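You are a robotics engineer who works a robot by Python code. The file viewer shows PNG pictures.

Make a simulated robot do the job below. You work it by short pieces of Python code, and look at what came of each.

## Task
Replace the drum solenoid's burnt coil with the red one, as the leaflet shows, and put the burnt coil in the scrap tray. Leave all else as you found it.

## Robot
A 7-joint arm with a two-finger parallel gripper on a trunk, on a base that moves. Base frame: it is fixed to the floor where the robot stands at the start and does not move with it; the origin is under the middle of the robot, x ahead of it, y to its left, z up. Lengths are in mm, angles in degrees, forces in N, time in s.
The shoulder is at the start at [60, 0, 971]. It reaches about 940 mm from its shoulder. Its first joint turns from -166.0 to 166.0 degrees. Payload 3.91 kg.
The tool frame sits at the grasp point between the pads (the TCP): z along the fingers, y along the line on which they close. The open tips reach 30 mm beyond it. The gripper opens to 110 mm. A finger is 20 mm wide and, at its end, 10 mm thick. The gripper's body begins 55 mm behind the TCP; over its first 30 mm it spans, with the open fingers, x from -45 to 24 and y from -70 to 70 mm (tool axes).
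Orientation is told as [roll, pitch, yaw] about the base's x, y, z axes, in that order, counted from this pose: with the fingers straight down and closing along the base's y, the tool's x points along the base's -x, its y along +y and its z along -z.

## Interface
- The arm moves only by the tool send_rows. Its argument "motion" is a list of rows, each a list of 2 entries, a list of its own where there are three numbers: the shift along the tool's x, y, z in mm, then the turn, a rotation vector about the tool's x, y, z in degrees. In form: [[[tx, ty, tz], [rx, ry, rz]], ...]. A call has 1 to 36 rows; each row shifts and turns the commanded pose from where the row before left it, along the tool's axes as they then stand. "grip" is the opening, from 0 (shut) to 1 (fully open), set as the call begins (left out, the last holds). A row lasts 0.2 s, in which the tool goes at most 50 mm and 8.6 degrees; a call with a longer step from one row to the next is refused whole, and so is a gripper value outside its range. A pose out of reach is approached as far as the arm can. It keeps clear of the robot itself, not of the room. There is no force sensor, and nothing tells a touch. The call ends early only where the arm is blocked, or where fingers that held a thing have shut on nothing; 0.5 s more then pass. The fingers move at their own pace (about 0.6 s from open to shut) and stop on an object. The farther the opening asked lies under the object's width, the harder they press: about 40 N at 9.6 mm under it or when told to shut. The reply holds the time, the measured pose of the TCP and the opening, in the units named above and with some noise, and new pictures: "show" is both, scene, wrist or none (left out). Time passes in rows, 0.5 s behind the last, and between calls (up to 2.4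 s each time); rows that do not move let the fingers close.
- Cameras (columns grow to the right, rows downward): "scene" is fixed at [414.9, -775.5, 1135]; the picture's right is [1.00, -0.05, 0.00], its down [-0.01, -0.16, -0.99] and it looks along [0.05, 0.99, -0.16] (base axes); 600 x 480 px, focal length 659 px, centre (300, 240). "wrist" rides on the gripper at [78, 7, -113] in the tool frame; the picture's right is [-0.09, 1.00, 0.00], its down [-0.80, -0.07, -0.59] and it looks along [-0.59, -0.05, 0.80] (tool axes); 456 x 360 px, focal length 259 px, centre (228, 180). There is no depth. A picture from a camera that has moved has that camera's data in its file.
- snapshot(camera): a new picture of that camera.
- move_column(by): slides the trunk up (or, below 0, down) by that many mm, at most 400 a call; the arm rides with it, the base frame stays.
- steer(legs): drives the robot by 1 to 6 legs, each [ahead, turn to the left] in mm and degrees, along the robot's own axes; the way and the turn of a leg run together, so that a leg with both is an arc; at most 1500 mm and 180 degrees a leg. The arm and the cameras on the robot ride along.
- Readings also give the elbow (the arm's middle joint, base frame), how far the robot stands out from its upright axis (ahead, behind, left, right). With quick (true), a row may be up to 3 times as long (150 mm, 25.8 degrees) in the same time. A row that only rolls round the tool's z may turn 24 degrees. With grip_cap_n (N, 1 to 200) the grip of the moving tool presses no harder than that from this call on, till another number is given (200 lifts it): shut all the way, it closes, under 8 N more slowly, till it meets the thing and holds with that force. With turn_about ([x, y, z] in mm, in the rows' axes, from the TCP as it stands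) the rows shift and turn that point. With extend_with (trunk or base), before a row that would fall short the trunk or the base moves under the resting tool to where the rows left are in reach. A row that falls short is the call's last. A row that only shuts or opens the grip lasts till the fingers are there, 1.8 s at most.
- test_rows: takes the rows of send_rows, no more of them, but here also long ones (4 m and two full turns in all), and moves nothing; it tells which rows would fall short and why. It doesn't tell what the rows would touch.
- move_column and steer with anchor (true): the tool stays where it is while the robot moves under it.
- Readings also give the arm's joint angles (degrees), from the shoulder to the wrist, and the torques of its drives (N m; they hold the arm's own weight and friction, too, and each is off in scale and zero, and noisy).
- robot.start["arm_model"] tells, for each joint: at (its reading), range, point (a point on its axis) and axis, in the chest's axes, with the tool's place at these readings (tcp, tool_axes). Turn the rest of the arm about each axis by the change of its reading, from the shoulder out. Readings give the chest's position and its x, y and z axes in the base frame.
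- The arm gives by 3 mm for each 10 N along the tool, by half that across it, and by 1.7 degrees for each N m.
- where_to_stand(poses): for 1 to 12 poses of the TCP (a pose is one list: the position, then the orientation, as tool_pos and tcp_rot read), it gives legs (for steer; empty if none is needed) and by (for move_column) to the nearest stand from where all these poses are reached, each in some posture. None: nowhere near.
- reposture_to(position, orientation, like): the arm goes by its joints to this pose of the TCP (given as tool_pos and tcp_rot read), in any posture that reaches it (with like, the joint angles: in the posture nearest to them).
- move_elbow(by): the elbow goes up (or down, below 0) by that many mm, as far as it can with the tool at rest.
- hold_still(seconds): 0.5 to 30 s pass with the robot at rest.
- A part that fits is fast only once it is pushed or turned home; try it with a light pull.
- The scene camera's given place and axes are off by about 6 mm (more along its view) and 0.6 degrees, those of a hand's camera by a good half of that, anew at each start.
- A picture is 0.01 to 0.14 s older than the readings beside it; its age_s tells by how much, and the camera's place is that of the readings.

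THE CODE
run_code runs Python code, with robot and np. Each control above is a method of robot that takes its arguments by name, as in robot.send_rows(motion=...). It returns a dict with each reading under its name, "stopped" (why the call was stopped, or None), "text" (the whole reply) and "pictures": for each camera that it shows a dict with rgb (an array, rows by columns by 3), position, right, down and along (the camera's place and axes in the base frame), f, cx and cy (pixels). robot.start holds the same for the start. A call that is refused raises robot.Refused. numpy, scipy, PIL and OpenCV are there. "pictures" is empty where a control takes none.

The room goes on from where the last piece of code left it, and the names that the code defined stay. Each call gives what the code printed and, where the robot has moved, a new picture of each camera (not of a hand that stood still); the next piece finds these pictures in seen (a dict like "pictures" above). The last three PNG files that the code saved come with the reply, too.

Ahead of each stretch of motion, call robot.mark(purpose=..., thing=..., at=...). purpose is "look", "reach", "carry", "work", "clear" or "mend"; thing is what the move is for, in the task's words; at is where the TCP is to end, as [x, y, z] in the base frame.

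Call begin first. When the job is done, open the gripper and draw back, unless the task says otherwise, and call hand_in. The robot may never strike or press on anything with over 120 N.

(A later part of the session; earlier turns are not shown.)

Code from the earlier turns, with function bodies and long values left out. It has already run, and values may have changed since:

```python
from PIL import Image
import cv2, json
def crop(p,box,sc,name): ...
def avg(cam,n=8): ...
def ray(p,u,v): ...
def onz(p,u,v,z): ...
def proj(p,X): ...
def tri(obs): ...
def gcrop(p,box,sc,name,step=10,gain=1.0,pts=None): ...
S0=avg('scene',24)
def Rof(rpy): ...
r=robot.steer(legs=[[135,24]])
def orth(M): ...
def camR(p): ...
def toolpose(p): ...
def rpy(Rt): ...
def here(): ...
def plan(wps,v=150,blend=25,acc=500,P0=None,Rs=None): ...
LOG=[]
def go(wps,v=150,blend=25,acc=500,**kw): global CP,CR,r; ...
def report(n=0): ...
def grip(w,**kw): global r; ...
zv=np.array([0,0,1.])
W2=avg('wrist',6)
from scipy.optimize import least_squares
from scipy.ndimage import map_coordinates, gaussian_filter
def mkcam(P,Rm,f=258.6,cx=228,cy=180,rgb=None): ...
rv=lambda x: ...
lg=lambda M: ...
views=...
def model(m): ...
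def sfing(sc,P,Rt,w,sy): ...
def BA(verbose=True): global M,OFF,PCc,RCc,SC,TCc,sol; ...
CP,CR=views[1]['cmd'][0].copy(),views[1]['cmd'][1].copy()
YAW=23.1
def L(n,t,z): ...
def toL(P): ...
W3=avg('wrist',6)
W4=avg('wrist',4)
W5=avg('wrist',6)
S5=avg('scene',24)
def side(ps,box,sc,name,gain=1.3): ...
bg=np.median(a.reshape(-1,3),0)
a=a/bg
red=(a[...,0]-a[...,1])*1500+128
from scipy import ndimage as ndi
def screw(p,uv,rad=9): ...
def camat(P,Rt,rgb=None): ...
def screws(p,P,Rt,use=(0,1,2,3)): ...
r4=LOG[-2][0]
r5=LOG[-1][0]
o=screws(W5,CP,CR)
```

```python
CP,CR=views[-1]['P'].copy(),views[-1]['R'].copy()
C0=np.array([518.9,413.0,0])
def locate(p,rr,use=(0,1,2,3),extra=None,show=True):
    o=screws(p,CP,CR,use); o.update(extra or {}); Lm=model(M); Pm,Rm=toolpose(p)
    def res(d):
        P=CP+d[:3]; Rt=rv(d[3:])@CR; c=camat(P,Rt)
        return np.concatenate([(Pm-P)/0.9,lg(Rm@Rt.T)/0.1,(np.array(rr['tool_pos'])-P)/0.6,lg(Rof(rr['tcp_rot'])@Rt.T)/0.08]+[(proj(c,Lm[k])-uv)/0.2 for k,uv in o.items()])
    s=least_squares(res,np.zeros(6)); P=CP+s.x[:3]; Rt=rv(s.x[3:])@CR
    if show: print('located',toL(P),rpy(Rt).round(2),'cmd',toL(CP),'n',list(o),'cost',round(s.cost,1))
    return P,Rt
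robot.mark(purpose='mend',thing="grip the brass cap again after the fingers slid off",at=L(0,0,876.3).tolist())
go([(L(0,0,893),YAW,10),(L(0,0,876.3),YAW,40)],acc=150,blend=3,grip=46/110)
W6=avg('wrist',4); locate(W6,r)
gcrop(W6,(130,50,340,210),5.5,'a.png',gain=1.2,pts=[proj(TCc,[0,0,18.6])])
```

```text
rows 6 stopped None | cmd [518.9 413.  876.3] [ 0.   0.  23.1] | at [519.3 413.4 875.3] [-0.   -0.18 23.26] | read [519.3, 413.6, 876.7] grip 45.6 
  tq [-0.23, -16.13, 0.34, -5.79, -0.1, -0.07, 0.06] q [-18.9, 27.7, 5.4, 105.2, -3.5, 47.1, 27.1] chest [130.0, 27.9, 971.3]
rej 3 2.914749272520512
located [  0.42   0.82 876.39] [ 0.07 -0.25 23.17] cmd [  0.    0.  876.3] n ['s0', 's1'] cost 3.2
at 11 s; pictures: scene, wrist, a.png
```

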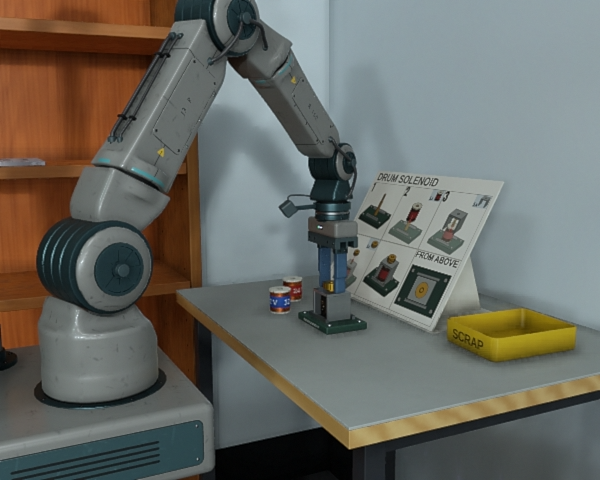

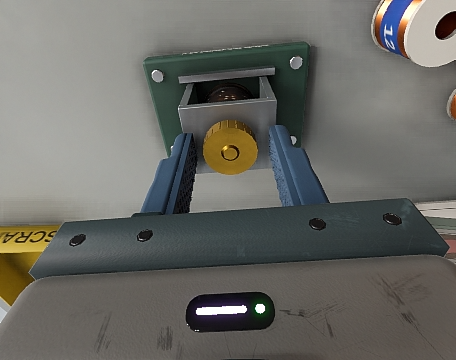

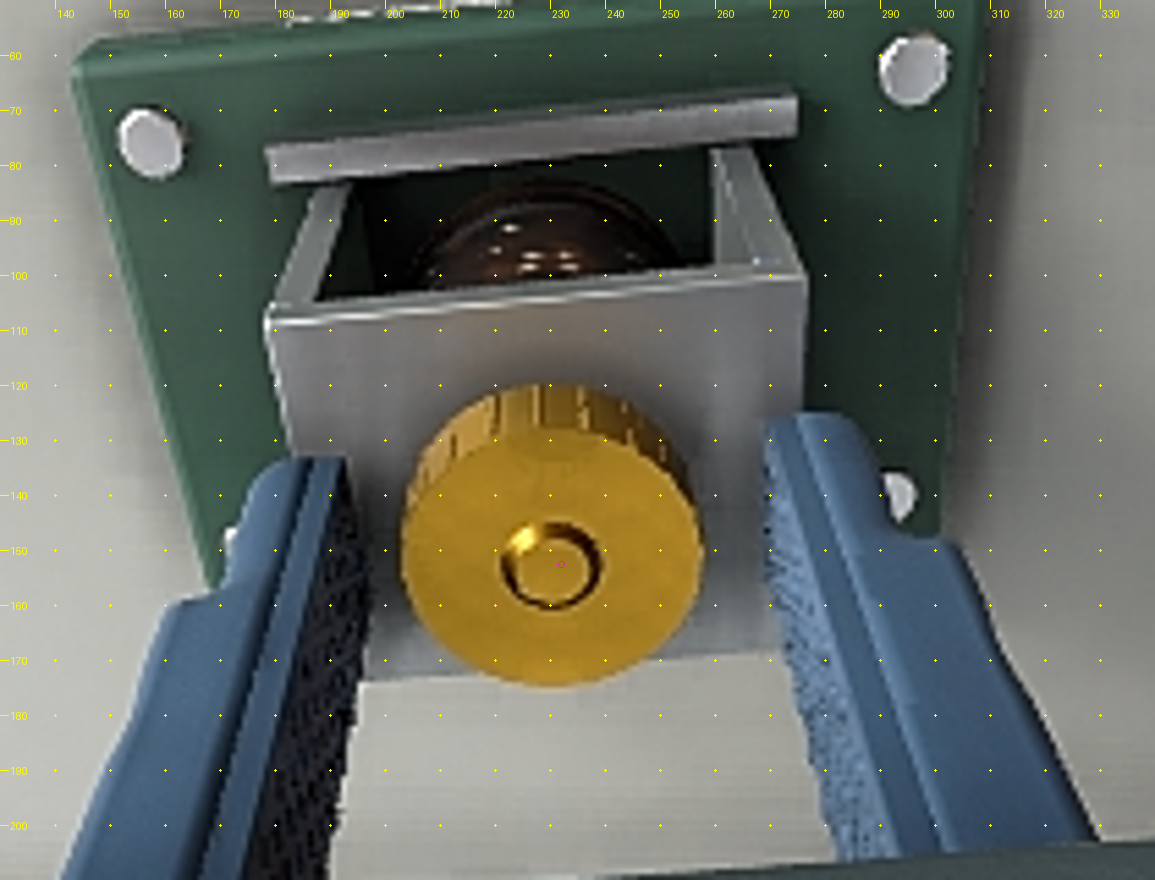

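```python
CP=L(0.3,0.8,876.3); CR=Rof([0.05,-0.2,YAW])
robot.mark(purpose='work',thing="loosen the drum solenoid's brass cap",at=L(0,0,876.3).tolist())
rows,p,Rr=plan([(L(0,0,876.3),YAW)])
r=robot.send_rows(motion=rows+[[[0,0,0],[0,0,0]]],grip=0,grip_cap_n=200); CP,CR=p,Rr; report()
W7=avg('wrist',4); locate(W7,r)
go([(L(0,0,876.8),YAW+30)],v=150,acc=400)
W8=avg('wrist',4); locate(W8,r); S8=avg('scene',8)
side([W7,W8],(165,85,305,195),5,'a.png',1.2)
gcrop(S8,(285,250,385,345),7,'b.png',gain=1.4)
```

```text
rows 0 stopped None | cmd [518.9 413.  876.3] [ 0.   0.  23.1] | at [520.2 411.4 875.2] [-0.12  0.31 23.21] | read [520.1, 412.8, 875.6] grip 30.9 
  tq [0.13, -16.75, 0.36, -5.66, -0.12, -0.2, 0.1] q [-18.6, 27.8, 5.4, 104.9, -3.3, 47.7, 26.8] chest [129.9, 27.9, 971.3]
located [  0.65  -0.08 876.06] [-0.05  0.3  23.22] cmd [  0.    0.  876.3] n ['s0', 's1', 's2', 's3'] cost 8.3
rows 7 stopped None | cmd [518.9 413.  876.8] [ 0.   0.  53.1] | at [519.1 413.6 875.2] [ 0.01  0.32 53.25] | read [519.6, 413.3, 875.7] grip 30.9 
  tq [1.13, -17.15, 0.67, -5.69, -0.25, 0.52, -0.02] q [-13.4, 28.1, 12.3, 105.0, -7.8, 47.9, 0.6] chest [130.2, 28.2, 971.3]
located [  0.56   0.28 876.27] [-0.11  0.3  53.18] cmd [  0.    0.  876.8] n ['s0', 's1', 's2'] cost 4.6
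at 13 s; pictures: scene, wrist, a.png, b.png
```

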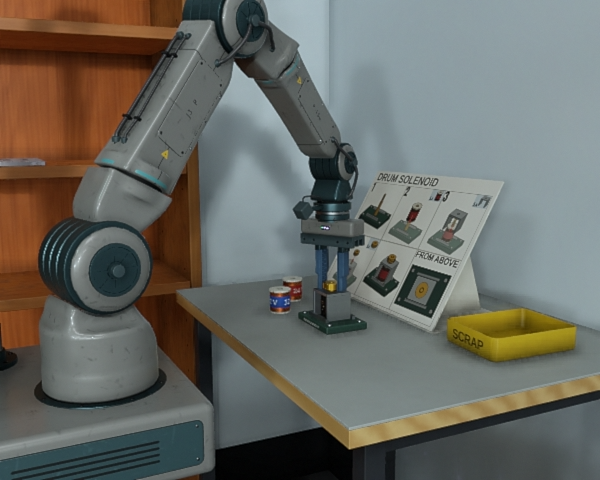

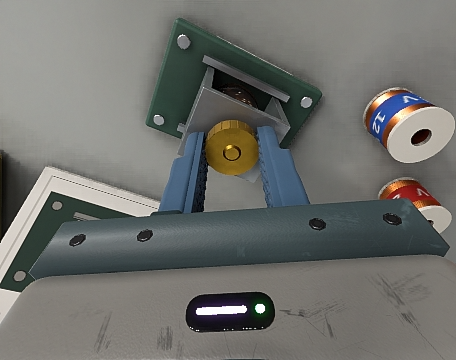

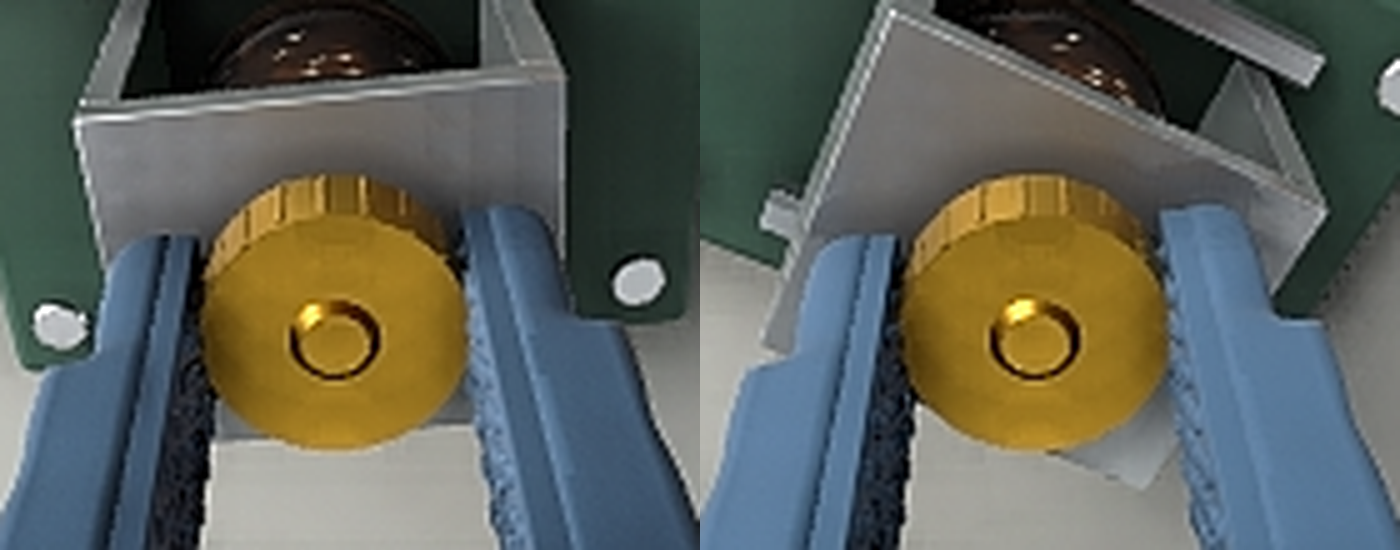

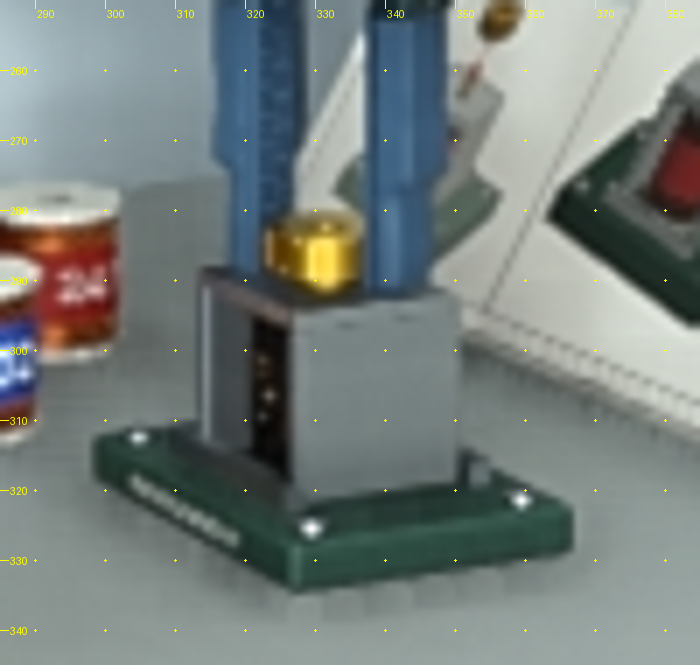

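```python
def roll(deg,dz=0,step=20,**kw):
    """deg>0: anticlockwise seen from above. dz is spread on the slow first and last rows"""
    global CP,CR,r
    s=np.sign(deg); a=abs(deg); e=min(8,a/2); n=int(np.ceil((a-2*e)/step))
    angs=[e]+([(a-2*e)/n]*n if n else [])+[e]
    d=dz if np.ndim(dz) else (dz/2,dz/2)
    rows=[[[0,0,0],[0,0,float(-s*x)]] for x in angs]; rows[0][0][2]=-float(d[0]); rows[-1][0][2]=-float(d[1])
    r=robot.send_rows(motion=rows,**kw)
    for t,w in rows: CP=CP+CR@np.array(t,float); CR=CR@rv(w)
    return report(len(rows))
robot.mark(purpose='work',thing="unscrew the drum solenoid's brass cap",at=L(0,0,879).tolist())
roll(60,(1.5,0.7),step=15)
W9=avg('wrist',4); locate(W9,r); S9=avg('scene',8); r9=r
side([W8,W9],(165,85,305,195),5,'a.png',1.2)
gcrop(S9,(285,250,385,345),7,'b.png',gain=1.4)
```

```text
rows 5 stopped None | cmd [518.9 413.  879. ] [  0.    0.  113.1] | at [518.3 413.4 875.8] [  0.18   0.27 113.1 ] | read [517.9, 414.7, 876.5] grip 30.9 
  tq [1.99, -20.06, 1.58, -8.34, -0.73, -0.35, -0.03] q [-3.0, 29.8, 26.0, 105.1, -16.9, 49.2, -51.6] chest [130.0, 28.2, 971.3]
located [  0.36   0.71 876.33] [  0.24   0.37 113.12] cmd [  0.   0. 879.] n ['s0', 's2'] cost 7.4
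at 14 s; pictures: scene, wrist, a.png, b.png
```

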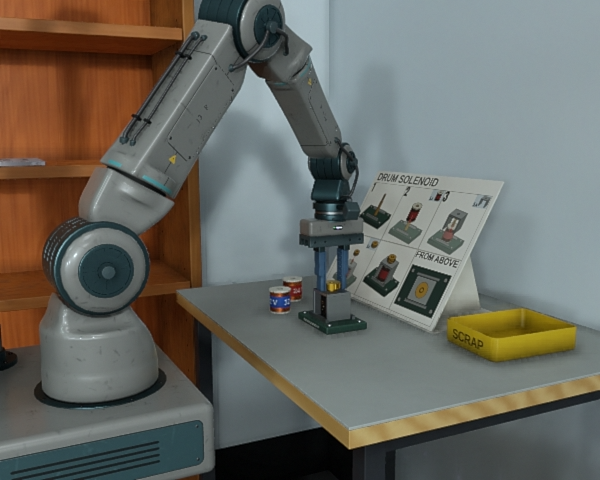

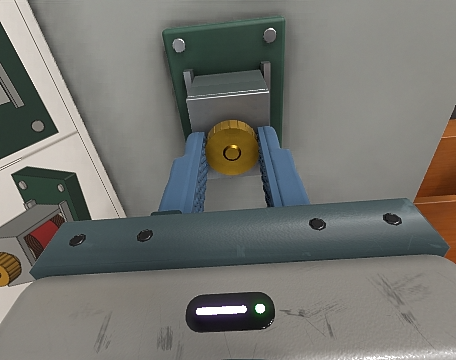

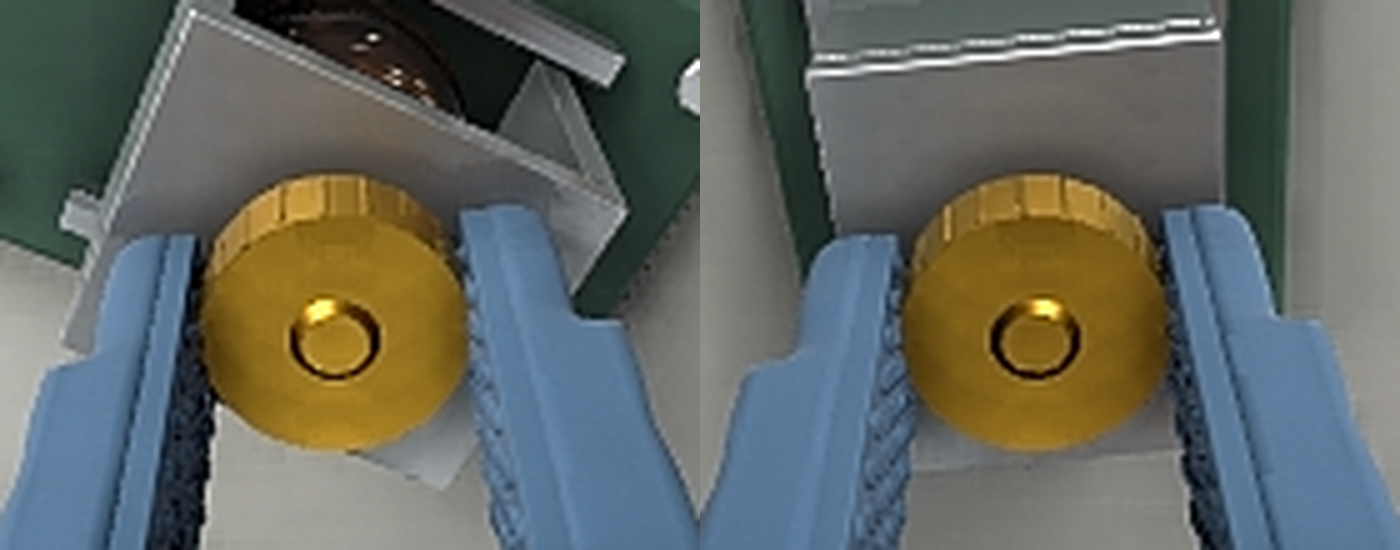

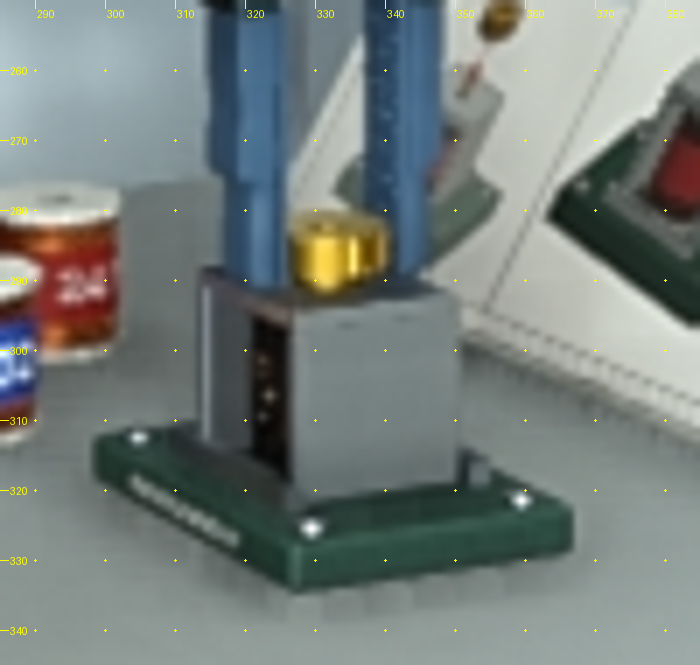

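```python
S9=avg('scene',24); W9=avg('wrist',12)
for nm,S in (('S0',S0),('S5',S5),('S8',S8),('S9',S9)):
    a=S['rgb'][276:296,329:335].mean(1)
    print(nm,'Y',(a@[.3,.59,.11]).round(0))
    print(nm,'R-B',(a[:,0]-a[:,2]).round(0))
side([S0,S8,S9],(315,272,350,300),13,'a.png')
side([W4,W7,W8,W9],(217,138,247,168),12,'b.png',1.2)
im=Image.fromarray(np.clip(W9['rgb']*1.2,0,255).astype(np.uint8)).crop((0,20,130,300)).rotate(90,expand=True); im.resize((im.width*5,im.height*5),Image.LANCZOS).save('c.png')
```

```text
S0 Y [122. 118. 133. 146. 122. 107. 103. 110. 123. 116. 114. 114. 114. 115. 100.  74.  59.  60.  96.  98.]
S0 R-B [  1.   1.   4.  12.  29.  47.  61.  74.  90. 101. 104. 104. 103.  93.  71.  40.  15.   2.  -4.  -7.]
S5 Y [ 67.  63.  89. 134. 102.  79.  85.  85. 123. 117. 114. 114. 114. 114. 102.  74.  58.  57.  90.  96.]
S5 R-B [-43. -31. -12.   7.  23.  40.  55.  71.  90. 102. 105. 104. 102.  94.  71.  40.  16.   3.  -4.  -7.]
S8 Y [106. 103. 118. 130. 102.  87.  86.  95. 137. 140. 137. 137. 138. 139. 101.  58.  37.  45.  86.  97.]
S8 R-B [  1.   1.   3.  11.  25.  43.  58.  76.  98. 112. 116. 116. 114. 103.  78.  46.  20.   4.  -4.  -7.]
S9 Y [106. 102. 117. 128. 100.  92.  87.  96. 128. 129. 129. 129. 129. 124. 100.  64.  45.  53.  91.  97.]
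S9 R-B [  1.   1.   3.  11.  26.  41.  54.  72.  95. 110. 115. 116. 112. 101.  77.  48.  23.   8.  -2.  -7.]
at 14 s; pictures: a.png, b.png, c.png
```

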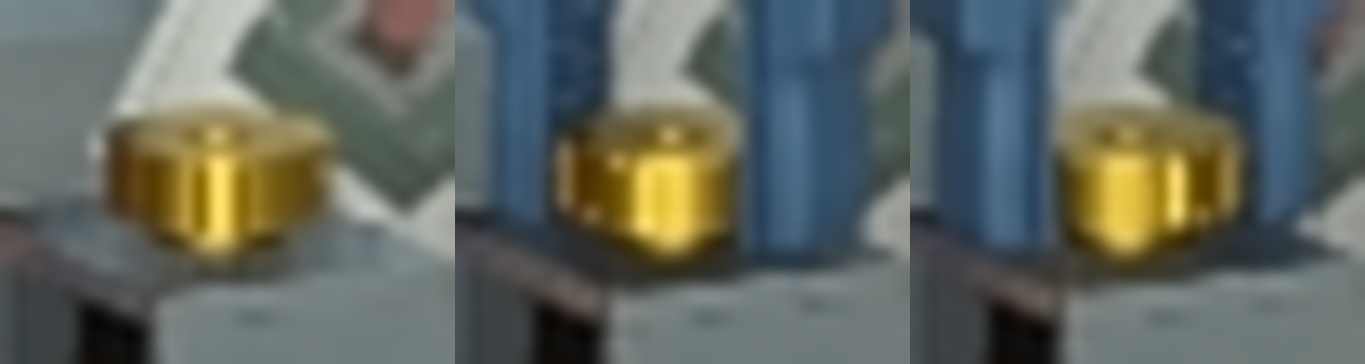

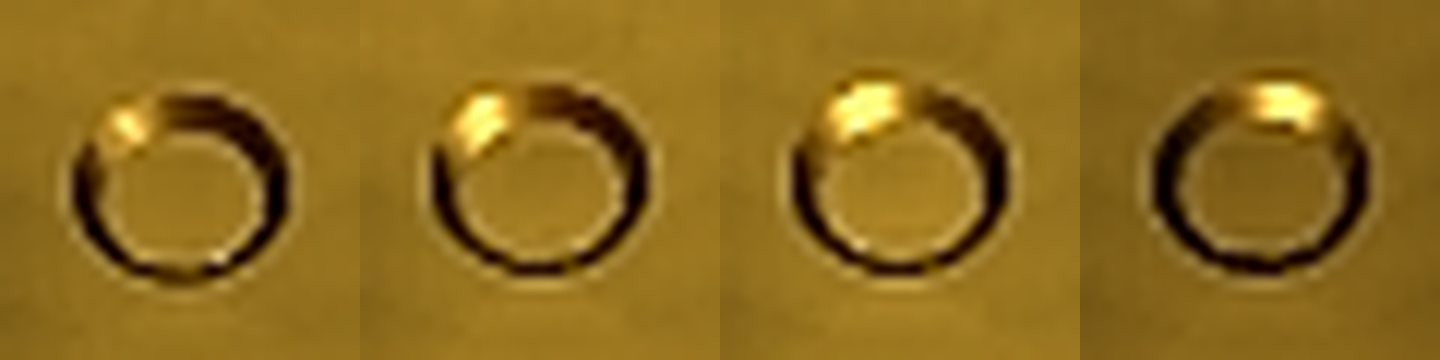

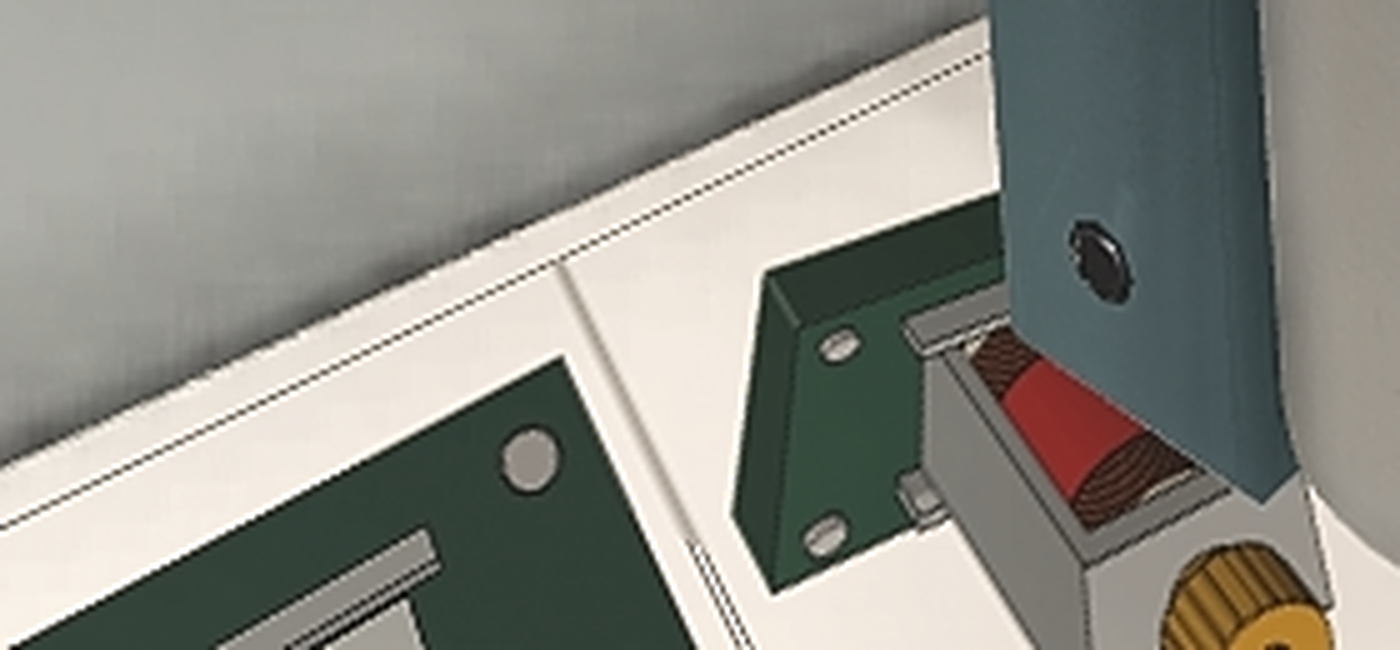

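```python
robot.mark(purpose='work',thing="pull the brass cap off the drum solenoid's post",at=L(0,0,883).tolist())
go([(L(0,0,883),YAW+90)],v=10,acc=100)
W10=avg('wrist',4); locate(W10,r); S10=avg('scene',8)
side([W9,W10],(165,85,305,195),5,'a.png',1.2)
side([S9,S10],(305,262,360,305),11,'b.png')
```

```text
rows 3 stopped None | cmd [518.9 413.  883. ] [  0.    0.  113.1] | at [518.9 413.  875.9] [  0.36   0.31 113.51] | read [517.9, 414.7, 876.5] grip 30.9 
  tq [2.68, -24.19, 2.64, -10.65, -0.46, 0.18, -0.01] q [-2.9, 29.8, 26.2, 105.1, -16.9, 49.4, -52.0] chest [130.1, 29.3, 971.3]
located [  0.53   0.62 876.13] [  0.37   0.38 113.51] cmd [  0.   0. 883.] n ['s0', 's2'] cost 4.4
at 15 s; pictures: scene, wrist, a.png, b.png
```

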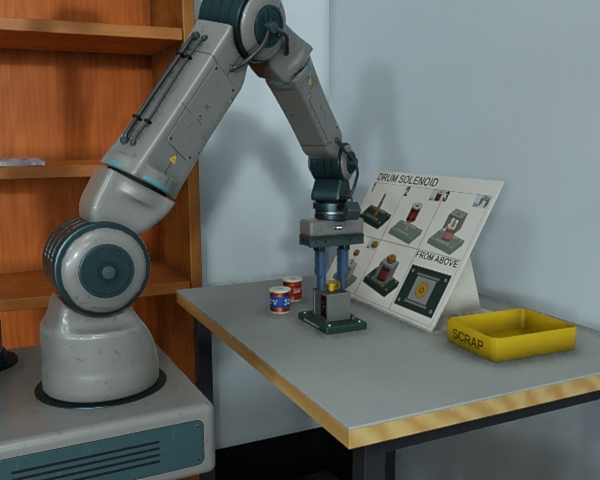

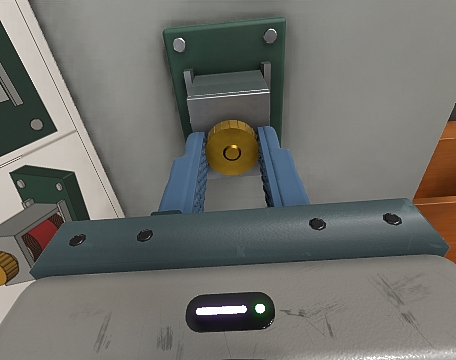

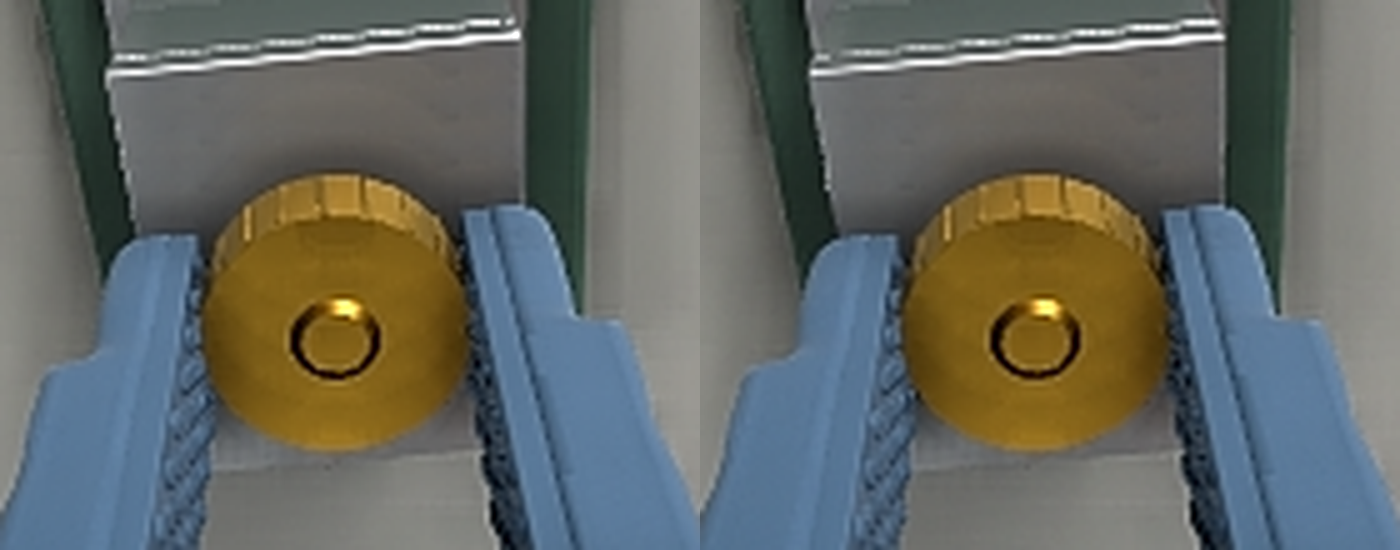

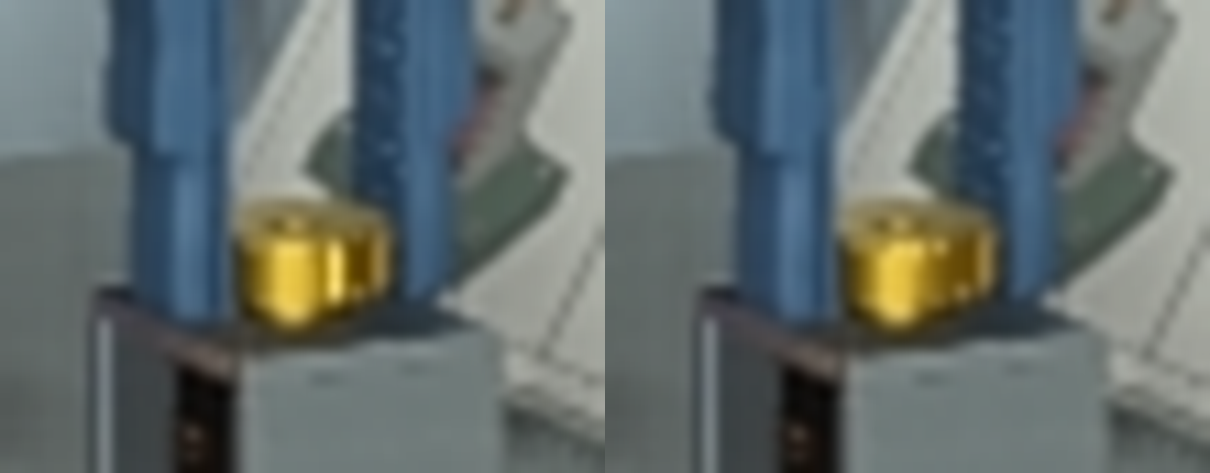

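```python
robot.mark(purpose='work',thing="unscrew the drum solenoid's brass cap",at=L(0,0,879.5).tolist())
roll(110,(-3.5,0),step=19)
W11=avg('wrist',8); locate(W11,r); S11=avg('scene',16); r11=r
print(r['text'])
side([W10,W11],(165,85,305,195),5,'a.png',1.2)
side([S10,S11],(305,262,360,305),11,'b.png')
side([W7,W9,W10,W11],(217,138,247,168),12,'c.png',1.2)
```

```text
rows 7 stopped None | cmd [518.9 413.  879.5] [   0.     0.  -136.9] | at [517.8 412.3 876.9] [   0.13   -0.64 -136.49] | read [517.7, 411.8, 877.3] grip 30.9 
  tq [2.41, -18.82, 5.35, -9.21, -1.06, -0.75, 0.05] q [14.9, 37.8, 51.6, 105.1, -35.6, 55.6, -146.9] chest [131.1, 27.4, 971.2]
rej 2 3.9369144882803124
located [ -0.05   0.27 876.79] [   0.05   -0.52 -136.48] cmd [  0.    0.  879.5] n ['s1', 's3'] cost 8.6
clock: 17.0
tool_pos: [517.7, 411.8, 877.3]
tcp_rot: [0.0, -0.5, -136.4]
grip_width: 30.9
joint angles: [14.9, 37.8, 51.6, 105.1, -35.6, 55.6, -146.9]
joint torques: [2.41, -18.82, 5.35, -9.21, -1.06, -0.75, 0.05]
elbow: [428.0, 121.9, 1259.6]
joints allow a turn about the tool's z of: [360.0, -50.0]
trunk travel left (down, up): [-416.0, 194.0]
robot x, y, heading: [130.9, 27.3, 24.3]
stands out: [614.0, 250.0, 261.0, 258.0]
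chest position: [131.1, 27.4, 971.2]
chest axes: [[0.9117, 0.4108, 0.0], [-0.4108, 0.9117, -0.0003], [-0.0002, 0.0003, 1.0]]
at 17 s; pictures: scene, wrist, a.png, b.png, c.png
```

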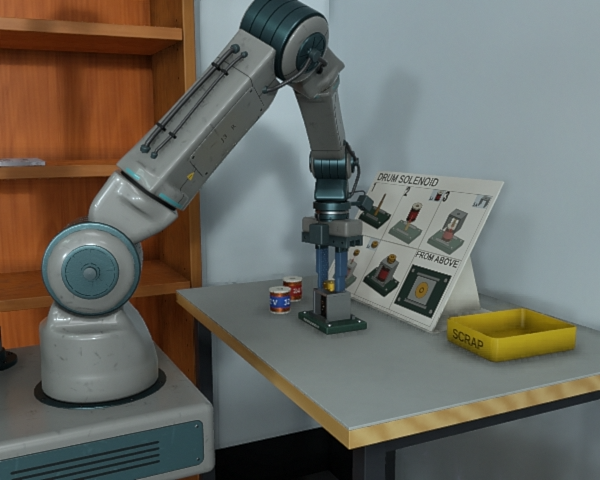

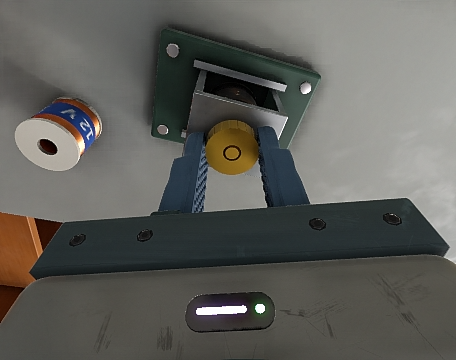

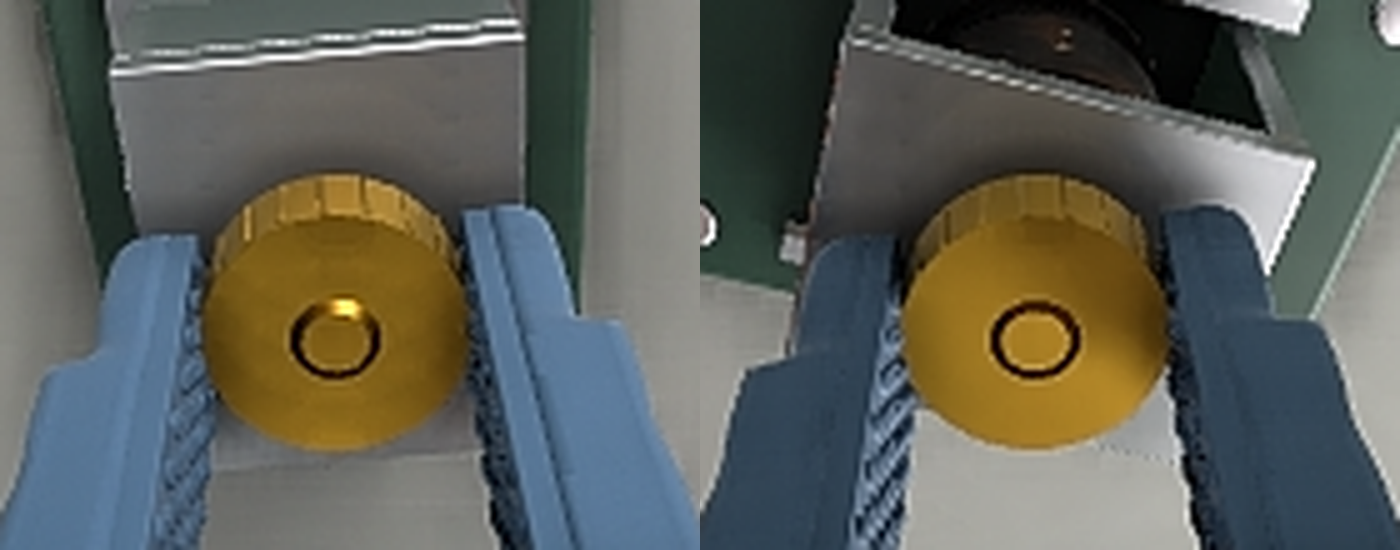

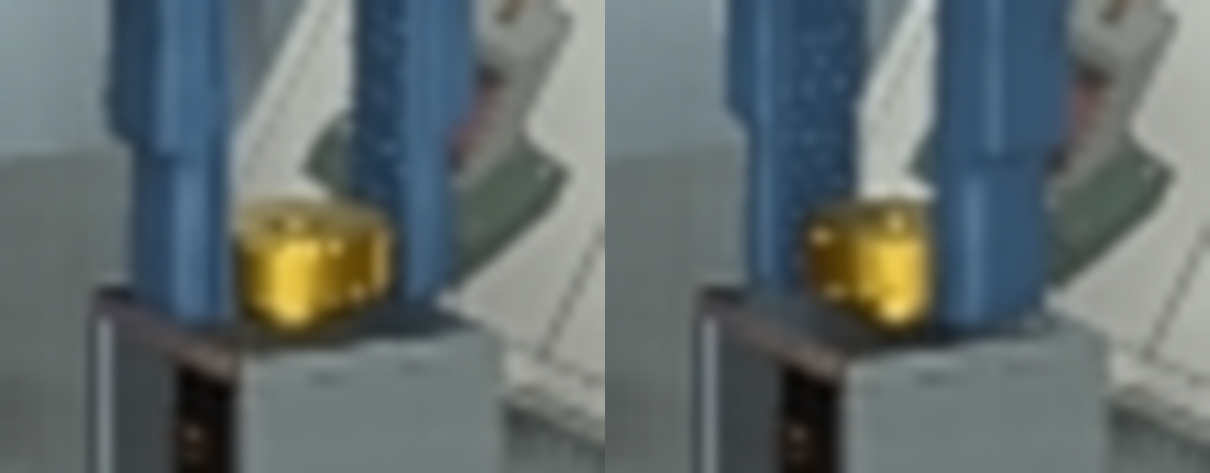

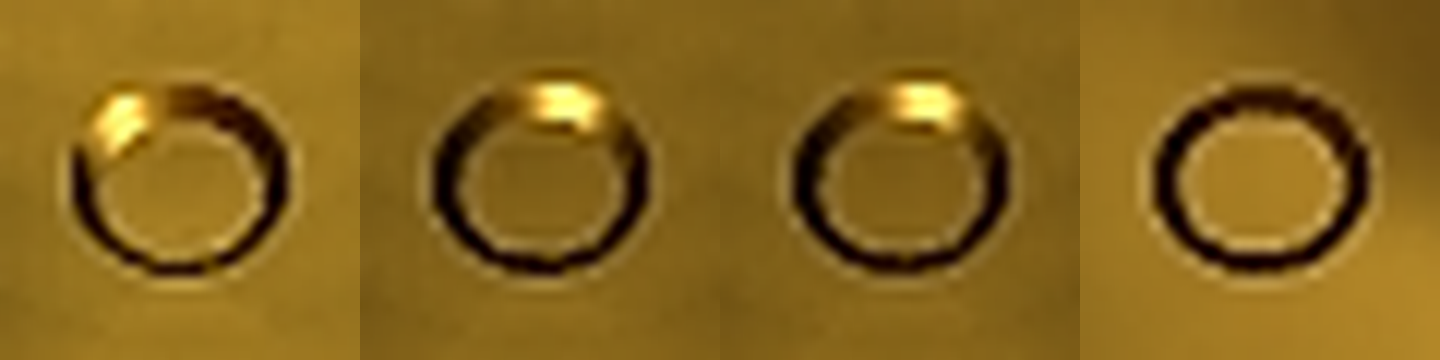

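```python
def inner(p):
    q=screw(dict(rgb=np.minimum(p['rgb'],np.median(p['rgb'][151:156,230:235],axis=(0,1)))),(232,153.7),10); return None if q is None else (q[0].round(2),round(q[1],1))
print([inner(p) for p in (W7,W8,W9,W10,W11)])
turned=200
robot.mark(purpose='work',thing="unscrew the drum solenoid's brass nut",at=L(0,0,880.5).tolist())
roll(-360,(0,-2.4),step=23,grip=44/110)
grip(0)
W12=avg('wrist',4); locate(W12,r); r12=r
roll(360,(2.2,1.2),step=23); turned+=360
W13=avg('wrist',6); locate(W13,r); S13=avg('scene',12); r13=r
print([inner(p) for p in (W12,W13)])
side([W12,W13],(165,85,305,195),5,'a.png',1.2)
side([S11,S13],(305,262,360,305),11,'b.png')
```

```text
[None, None, None, None, None]
rows 17 stopped None | cmd [518.9 413.  877.1] [   0.     0.  -136.9] | at [520.6 413.4 876.9] [   0.02   -0.52 -136.89] | read [519.6, 413.5, 876.3] grip 43.7 
  tq [0.66, -15.74, -3.39, -5.49, -0.12, 0.04, 0.03] q [-48.0, 31.5, -32.9, 104.5, 21.4, 50.9, 166.2] chest [131.2, 27.6, 971.2]
rows 1 stopped None | cmd [518.9 413.  877.1] [   0.     0.  -136.9] | at [520.9 414.  876.9] [  -0.12   -0.27 -136.95] | read [519.7, 413.2, 876.3] grip 31.2 
  tq [0.33, -15.78, -2.9, -5.83, 0.13, 0.01, -0.01] q [-48.0, 31.3, -32.8, 104.8, 21.5, 50.5, 166.0] chest [131.3, 27.3, 971.2]
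rej 2 3.974499362085577
located [  1.7    1.37 876.42] [  -0.13   -0.27 -136.94] cmd [  0.    0.  877.1] n ['s1'] cost 6.1
rows 17 stopped None | cmd [518.9 413.  880.5] [   0.     0.  -136.9] | at [520.8 413.9 878.5] [   0.28   -0.38 -136.72] | read [519.3, 413.8, 879.2] grip 31.2 
  tq [0.45, -16.34, 5.92, -6.09, -0.01, -0.14, 0.06] q [13.9, 37.1, 50.3, 104.7, -34.6, 55.4, -147.4] chest [131.5, 27.3, 971.2]
rej 2 3.949315690240474
located [  2.13   1.7  878.59] [   0.28   -0.36 -136.8 ] cmd [  0.    0.  880.5] n ['s1'] cost 7.9
[None, None]
at 25 s; pictures: scene, wrist, a.png, b.png
```

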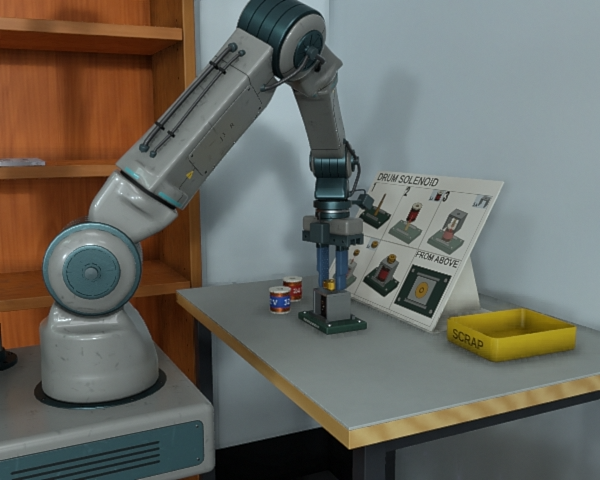

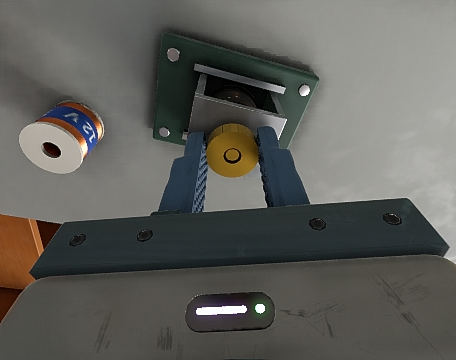

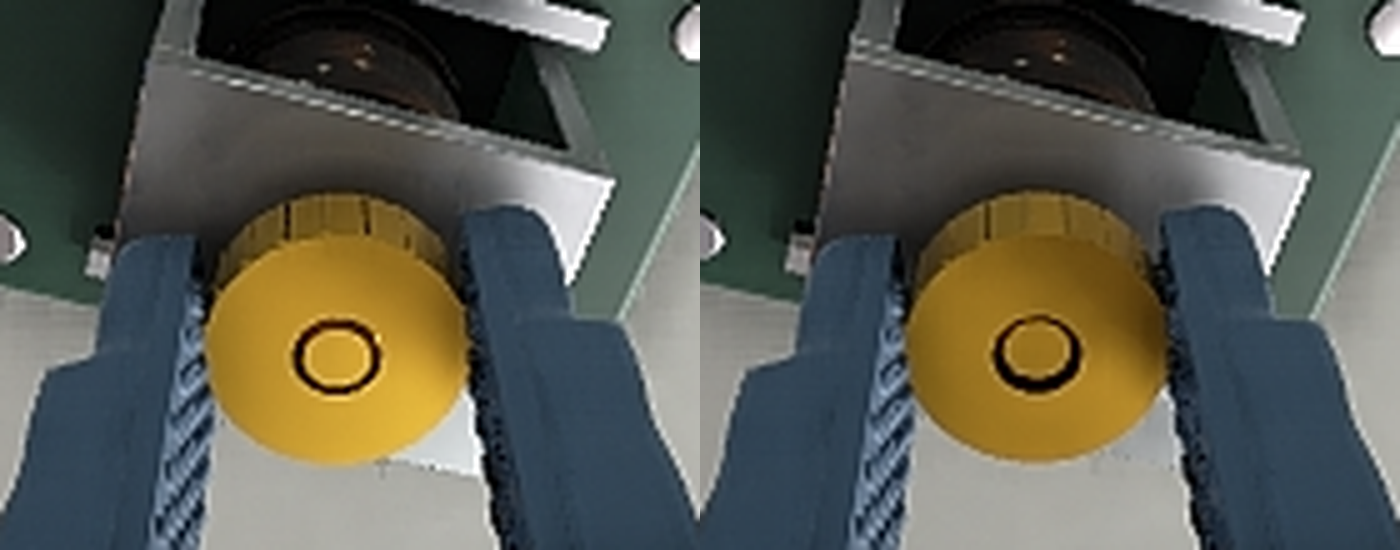

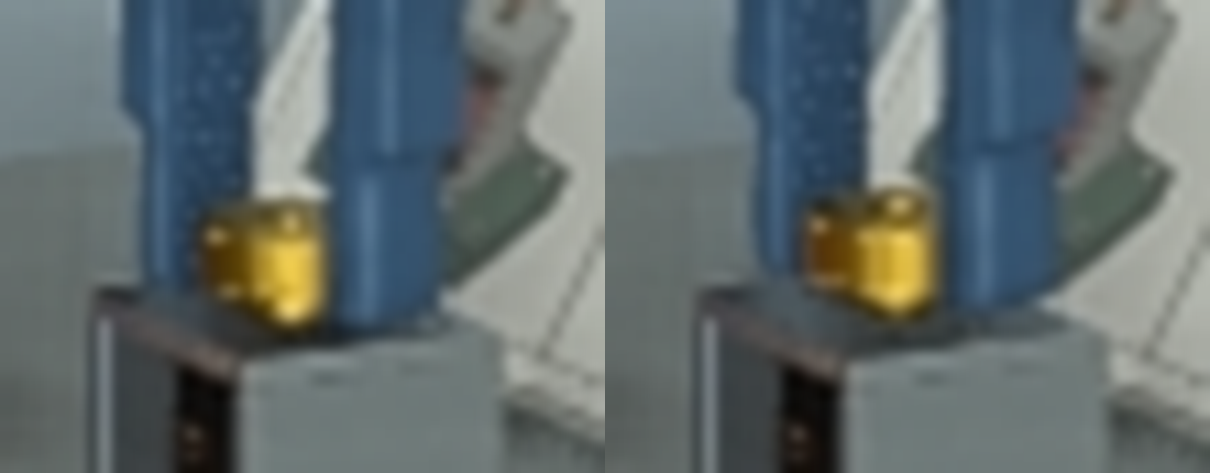

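```python
def edges(img,pts,nrm,rng=2.5,sign=0):
    s=np.arange(-rng,rng+.01,0.1); out=[];w=[]
    for p,n in zip(pts,nrm):
        q=p[None]+s[:,None]*n[None]
        if img.ndim==3: g=np.linalg.norm([np.gradient(map_coordinates(img[...,k],[q[:,1]-.5,q[:,0]-.5],order=3,prefilter=False)) for k in range(3)],axis=0)
        else:
            g=np.gradient(map_coordinates(img,[q[:,1]-.5,q[:,0]-.5],order=3,prefilter=False)); g=np.abs(g) if sign==0 else g*sign
        i=np.argmax(g); out.append(q[i]); w.append(g[i]*10 if 0<i<len(s)-1 else 0)
    return np.array(out),np.array(w)
def circ(c,X,rad,a0=0,a1=360,n=72):
    th=np.radians(np.linspace(a0,a1,n)); return proj(c,np.array(X,float)+rad*np.stack([np.cos(th),np.sin(th),0*th],1))
def fitcircle(c,img,X,rad,arcs=((0,355),),rng=2.5,sign=0,fixr=False,thr=4):
    X=np.array(X,float)
    for it in range(3):
        P=np.vstack([circ(c,X,rad,a,b,max(6,int((b-a)/5))) for a,b in arcs]); Q=np.vstack([circ(c,X,rad+.1,a,b,max(6,int((b-a)/5))) for a,b in arcs])
        N=(Q-P)/np.linalg.norm(Q-P,axis=1)[:,None]
        E,w=edges(img,P,N,rng if it==0 else min(rng,1.5),sign); E=E[w>thr]
        Z=np.array([onz(c,u,v,X[2]) for u,v in E])[:,:2]
        s=least_squares(lambda x:np.linalg.norm(Z-x[:2],axis=1)-(rad if fixr else x[2]),[X[0],X[1],rad],loss='soft_l1',f_scale=0.15)
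        X[:2]=s.x[:2]; rad=rad if fixr else s.x[2]
    return X.round(2),round(rad,2),len(Z),round(float(np.std(s.fun)),2)
Y=lambda p:p['rgb']@np.array([.3,.59,.11])
for nm,p,x0,dx in (('W4',W4,0,-.6),('W7',W7,0,-.6),('W9',W9,0,-.3),('W11',W11,0,0),('W12',W12,-2.5,0),('W13',W13,-2.3,1.2)):
    a=fitcircle(TCc,p['rgb'],[x0,0,18.6],16.2,arcs=((110,250),)); b=fitcircle(TCc,Y(p),[x0,0,18.6],5.6,sign=1,rng=1.5); c=fitcircle(TCc,Y(p),[x0+dx,0,18.6],4.2,sign=-1,rng=1.5)
    print(nm,a,b,c,'post sunk',round((c[0][0]-b[0][0])*132.6/78,2))
print(r12['robot x, y, heading'],r13['robot x, y, heading'],r13['chest axes'],r13['text'])
```

```text
W4 (array([-0.92,  0.  , 18.6 ]), np.float64(15.98), 25, 0.12) (array([-0.96, -0.06, 18.6 ]), np.float64(5.42), 64, 0.1) (array([-1.44, -0.04, 18.6 ]), np.float64(4.04), 64, 0.16) post sunk -0.82
W7 (array([ 0.  ,  0.11, 18.6 ]), np.float64(16.39), 26, 0.22) (array([-0.45, -0.07, 18.6 ]), np.float64(5.44), 63, 0.15) (array([-0.89, -0.13, 18.6 ]), np.float64(4.12), 63, 0.17) post sunk -0.75
W9 (array([-0.12, -0.02, 18.6 ]), np.float64(16.2), 28, 0.19) (array([-0.44,  0.  , 18.6 ]), np.float64(5.38), 63, 0.17) (array([-0.64,  0.02, 18.6 ]), np.float64(4.11), 62, 0.16) post sunk -0.34
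W11 (array([ 0.65,  0.05, 18.6 ]), np.float64(16.79), 27, 0.19) (array([-0.42, -0.01, 18.6 ]), np.float64(5.34), 71, 0.06) (array([-0.56, -0.04, 18.6 ]), np.float64(4.06), 71, 0.07) post sunk -0.24
W12 (array([-2.5 ,  0.07, 18.6 ]), np.float64(16.05), 27, 0.13) (array([-2.76, -0.01, 18.6 ]), np.float64(5.3), 71, 0.08) (array([-2.83,  0.  , 18.6 ]), np.float64(4.04), 71, 0.06) post sunk -0.12
W13 (array([-2.29,  0.02, 18.6 ]), np.float64(15.95), 28, 0.15) (array([-2.4 ,  0.05, 18.6 ]), np.float64(5.33), 71, 0.09) (array([-1.83,  0.09, 18.6 ]), np.float64(3.95), 71, 0.08) post sunk 0.97
[130.9, 27.3, 24.2] [130.9, 27.3, 24.3] [[0.9117, 0.4109, -0.0002], [-0.4109, 0.9117, 0.0], [0.0002, 0.0001, 1.0]] clock: 25.2
tool_pos: [519.3, 413.8, 879.2]
tcp_rot: [0.3, -0.4, -136.8]
grip_width: 31.2
joint angles: [13.9, 37.1, 50.3, 104.7, -34.6, 55.4, -147.4]
joint torques: [0.45, -16.34, 5.92, -6.09, -0.01, -0.14, 0.06]
elbow: [427.6, 129.4, 1259.0]
joints allow a turn about the tool's z of: [360.0, -50.0]
trunk travel left (down, up): [-416.0, 194.0]
robot x, y, heading: [130.9, 27.3, 24.3]
stands out: [615.0, 250.0, 261.0, 258.0]
chest position: [131.5, 27.3, 971.2]
chest axes: [[0.9117, 0.4109, -0.0002], [-0.4109, 0.9117, 0.0], [0.0002, 0.0001, 1.0]]
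at 25 s; pictures: none, as the robot has not moved
```

```python
_model=model
def model(m):
    Lm=_model(m); Lm['cap9']=Lm['cap']+0.37*zv; Lm['cap11']=Lm['cap']+0.83*zv; Lm['cap13']=Lm['cap']+2.33*zv; return Lm
def bore(p,x0,z=18.6):
    b=fitcircle(TCc,Y(p),[x0,0,z],5.5,sign=1,rng=1.5); return proj(TCc,b[0])
def bore2(p,uv,z):
    X=onz(TCc,*uv,z); b=fitcircle(TCc,Y(p),X,5.5,sign=1,rng=1.5); return proj(TCc,b[0])
views[1]['obs']['cap']=bore2(W2,(233.6,123.5),68.6); views[2]['obs']['cap']=bore2(W3,(231.4,153.7),19); views[3]['obs']['cap']=bore(W4,-.9)
print([v['obs'].get('cap') for v in views])
def screws(p,P,Rt,use=(0,1,2,3)):
    c=camat(P,Rt); Lm=model(M); o={}
    for i in use:
        X=Lm['s%d'%i]; uv=proj(c,X)
        if not(8<uv[0]<448 and 8<uv[1]<200): continue
        q=screw(p,uv,10)
        if q is None: continue
        th=np.linspace(0,2*np.pi,40); e=proj(c,X+np.stack([np.cos(th),np.sin(th),0*th],1)); A=cv2.contourArea(e.astype(np.float32))
        if 3.85<np.sqrt(q[1]/A)<4.8: o['s%d'%i]=q[0]
    return o
def logfor(p):
    P,_=toolpose(p); return min(LOG,key=lambda l:np.linalg.norm(l[1]-P)+abs(l[2][2]-rpy(toolpose(p)[1])[2]))
for p,yaw,ex in ((W7,0,dict(cap=bore(W7,-.4))),(W8,30,{}),(W9,90,dict(cap9=bore(W9,-.4))),(W11,200,dict(cap11=bore(W11,-.4))),(W12,200,dict(cap11=bore(W12,-2.7))),(W13,200,dict(cap13=bore(W13,-2.4)))):
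    l=logfor(p); o=screws(p,*toolpose(p)); o.update(ex)
    views.append(dict(p=p,cmd=(l[3],Rof([0,0,YAW+yaw])),read=(l[0]['tool_pos'],l[0]['tcp_rot']),obs=o,loose=10))
BA()
print(toL([M[0],M[1],M[9]]),[toL(v['P']) for v in views])
```

```text
[None, array([233.63244542, 124.130104  ]), array([231.24728661, 154.00342262]), array([232.09872215, 153.97593731]), None]
f [-0.  -0.4] f [0.2 0.6] f [-0.5  0.5] f [-0.1  0.2] f [ 1.  -0.2] f [0.9 0.6] f [-0.8  0.6] f [-0.4 -0.6] 
view [501.4 233.  978.6] [ 0.05 -0.02 24.29] [-0.25  0.79 -0.21  0.16 -0.02 -0.05]
s0 [0.3 0.1] s1 [-0.3  0.2] s2 [ 0.2 -0.1] y1 [0.3 0.1] sf [ 0.1 -0.3] sf [-0.4  0.6] 
view [516.  409.8 926.3] [-0.08  0.07 23.69] [ 0.25 -0.67 -0.1  -0.08  0.03  0.09]
s0 [0.1 0.1] s1 [-0.1  0.1] s2 [-0.1  0.3] s3 [-0.  -0.1] y0 [-0.1  0.1] y1 [-0.1  0.1] y2 [ 0.2 -0.1] y3 [ 0.  -0.3] cap [-0.2 -0.3] sf [ 0.3 -0.4] sf [-0.2  0.2] 
view [518.6 413.  876.7] [-0.07  0.04 23.22] [-0.01 -0.01  0.34 -0.07  0.02  0.05]
s0 [-0. -0.] s1 [-0.  -0.1] y0 [ 0.1 -0.3] y1 [0.1 0.2] y2 [-0.3  0.1] y3 [-0.   0.2] cap [-0.  -0.2] sf [ 0.2 -0.4] 
view [518.7 412.5 876.6] [ 0.01 -0.06 23.24] [ 0.11 -0.47  0.24  0.05 -0.03  0.07]
s0 [ 0.2 -0. ] s1 [0.2 0.1] s2 [-0.2  0.1] s3 [-0.1 -0.3] y0 [-0.2 -0.1] y1 [0.  0.1] cap [-0.1 -0.1] 
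view [518.  412.9 898.7] [ 0.03 -0.29 23.18] [-0.52 -0.1   0.38  0.16 -0.24  0.01]
s0 [-0.   0.1] s1 [0. 0.] s2 [0.1 0.2] s3 [-0.1 -0.3] y0 [-0.1 -0.3] y1 [-0.3  0.2] y2 [0.4 0.3] y3 [ 0.1 -0.2] 
view [519.6 412.9 875.8] [-0.03  0.3  23.23] [ 0.78 -0.22 -0.86 -0.13  0.28  0.06]
s0 [0.1 0.1] s1 [ 0.3 -0.1] s2 [-0.2  0.4] s3 [-0.  -0.2] cap [-0. -0.] 
view [519.2 413.4 876. ] [-0.12  0.31 53.19] [ 0.33  0.33 -1.16 -0.31  0.11  0.02]
s0 [ 0.1 -0.1] s1 [0.2 0.1] s2 [-0.2 -0. ] 
view [518.4 413.7 876. ] [  0.27   0.36 113.13] [-0.52  0.6  -3.34 -0.42  0.12 -0.04]
s0 [0.1 0.3] s2 [-0.1 -0.2] cap9 [-0.1 -0.2] 
view [518.2 412.2 876.9] [   0.03   -0.51 -136.41] [-0.65 -0.9  -2.93 -0.36  0.37  0.42]
s1 [-0.1 -0.1] s2 [-0.1 -0.3] s3 [0.2 0.1] cap11 [0.1 0.1] 
view [519.9 413.8 877. ] [  -0.16   -0.26 -136.88] [ 1.07  0.71 -0.46 -0.05  0.32 -0.05]
s1 [-0.4  0. ] s2 [ 0.  -0.4] s3 [0.  0.2] cap11 [0.2 0.2] 
view [519.9 414.  879. ] [   0.27   -0.34 -136.82] [ 1.08  0.92 -1.78 -0.42  0.09  0.01]
s1 [-0.5 -0.3] s2 [-0.2 -0.3] s3 [ 0.4 -0. ] cap13 [0.1 0.4] S s0 [0.1 0.2] S s1 [ 0.1 -0.4] S s2 [ 0.1 -0.2] S cap [-0.1 -0.1] S y0 [0.3 0.6] S y1 [-0.1  0.2] S y2 [-0.2 -0.1] 
cost 78.02453986375924 
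e [ 0.71 -2.27 -1.16 -0.07 -0.14  0.21] [0.41 0.25 0.51 0.06 0.13 0.11] 
M [518.7  412.49  23.21 794.43  30.85  49.87 844.11  23.56  28.62 858.85  -0.35   0.11] [0.17 0.17 0.12 0.51 0.08 0.13 0.49 0.09 0.1  0.46 0.18 0.08] 
off [ 0.15  0.1   0.35 -0.01 -0.02  0.07] fw [ 9.66 29.86] se [-2.07  3.54 -4.38 -0.02  0.14  0.31]
[ -0.39  -0.39 858.85] [array([ -86.74, -158.68,  978.57]), array([ -3.96,  -1.79, 926.26]), array([ -0.32,   0.12, 876.66]), array([ -0.39,  -0.34, 876.56]), array([ -0.82,   0.25, 898.7 ]), array([  0.64,  -0.4 , 875.76]), array([  0.45,   0.27, 875.96]), array([ -0.23,   0.86, 875.98]), array([ -0.94,  -0.47, 876.89]), array([  1.27,   0.34, 876.96]), array([  1.36,   0.53, 879.04])]
at 25 s; pictures: none, as the robot has not moved
```

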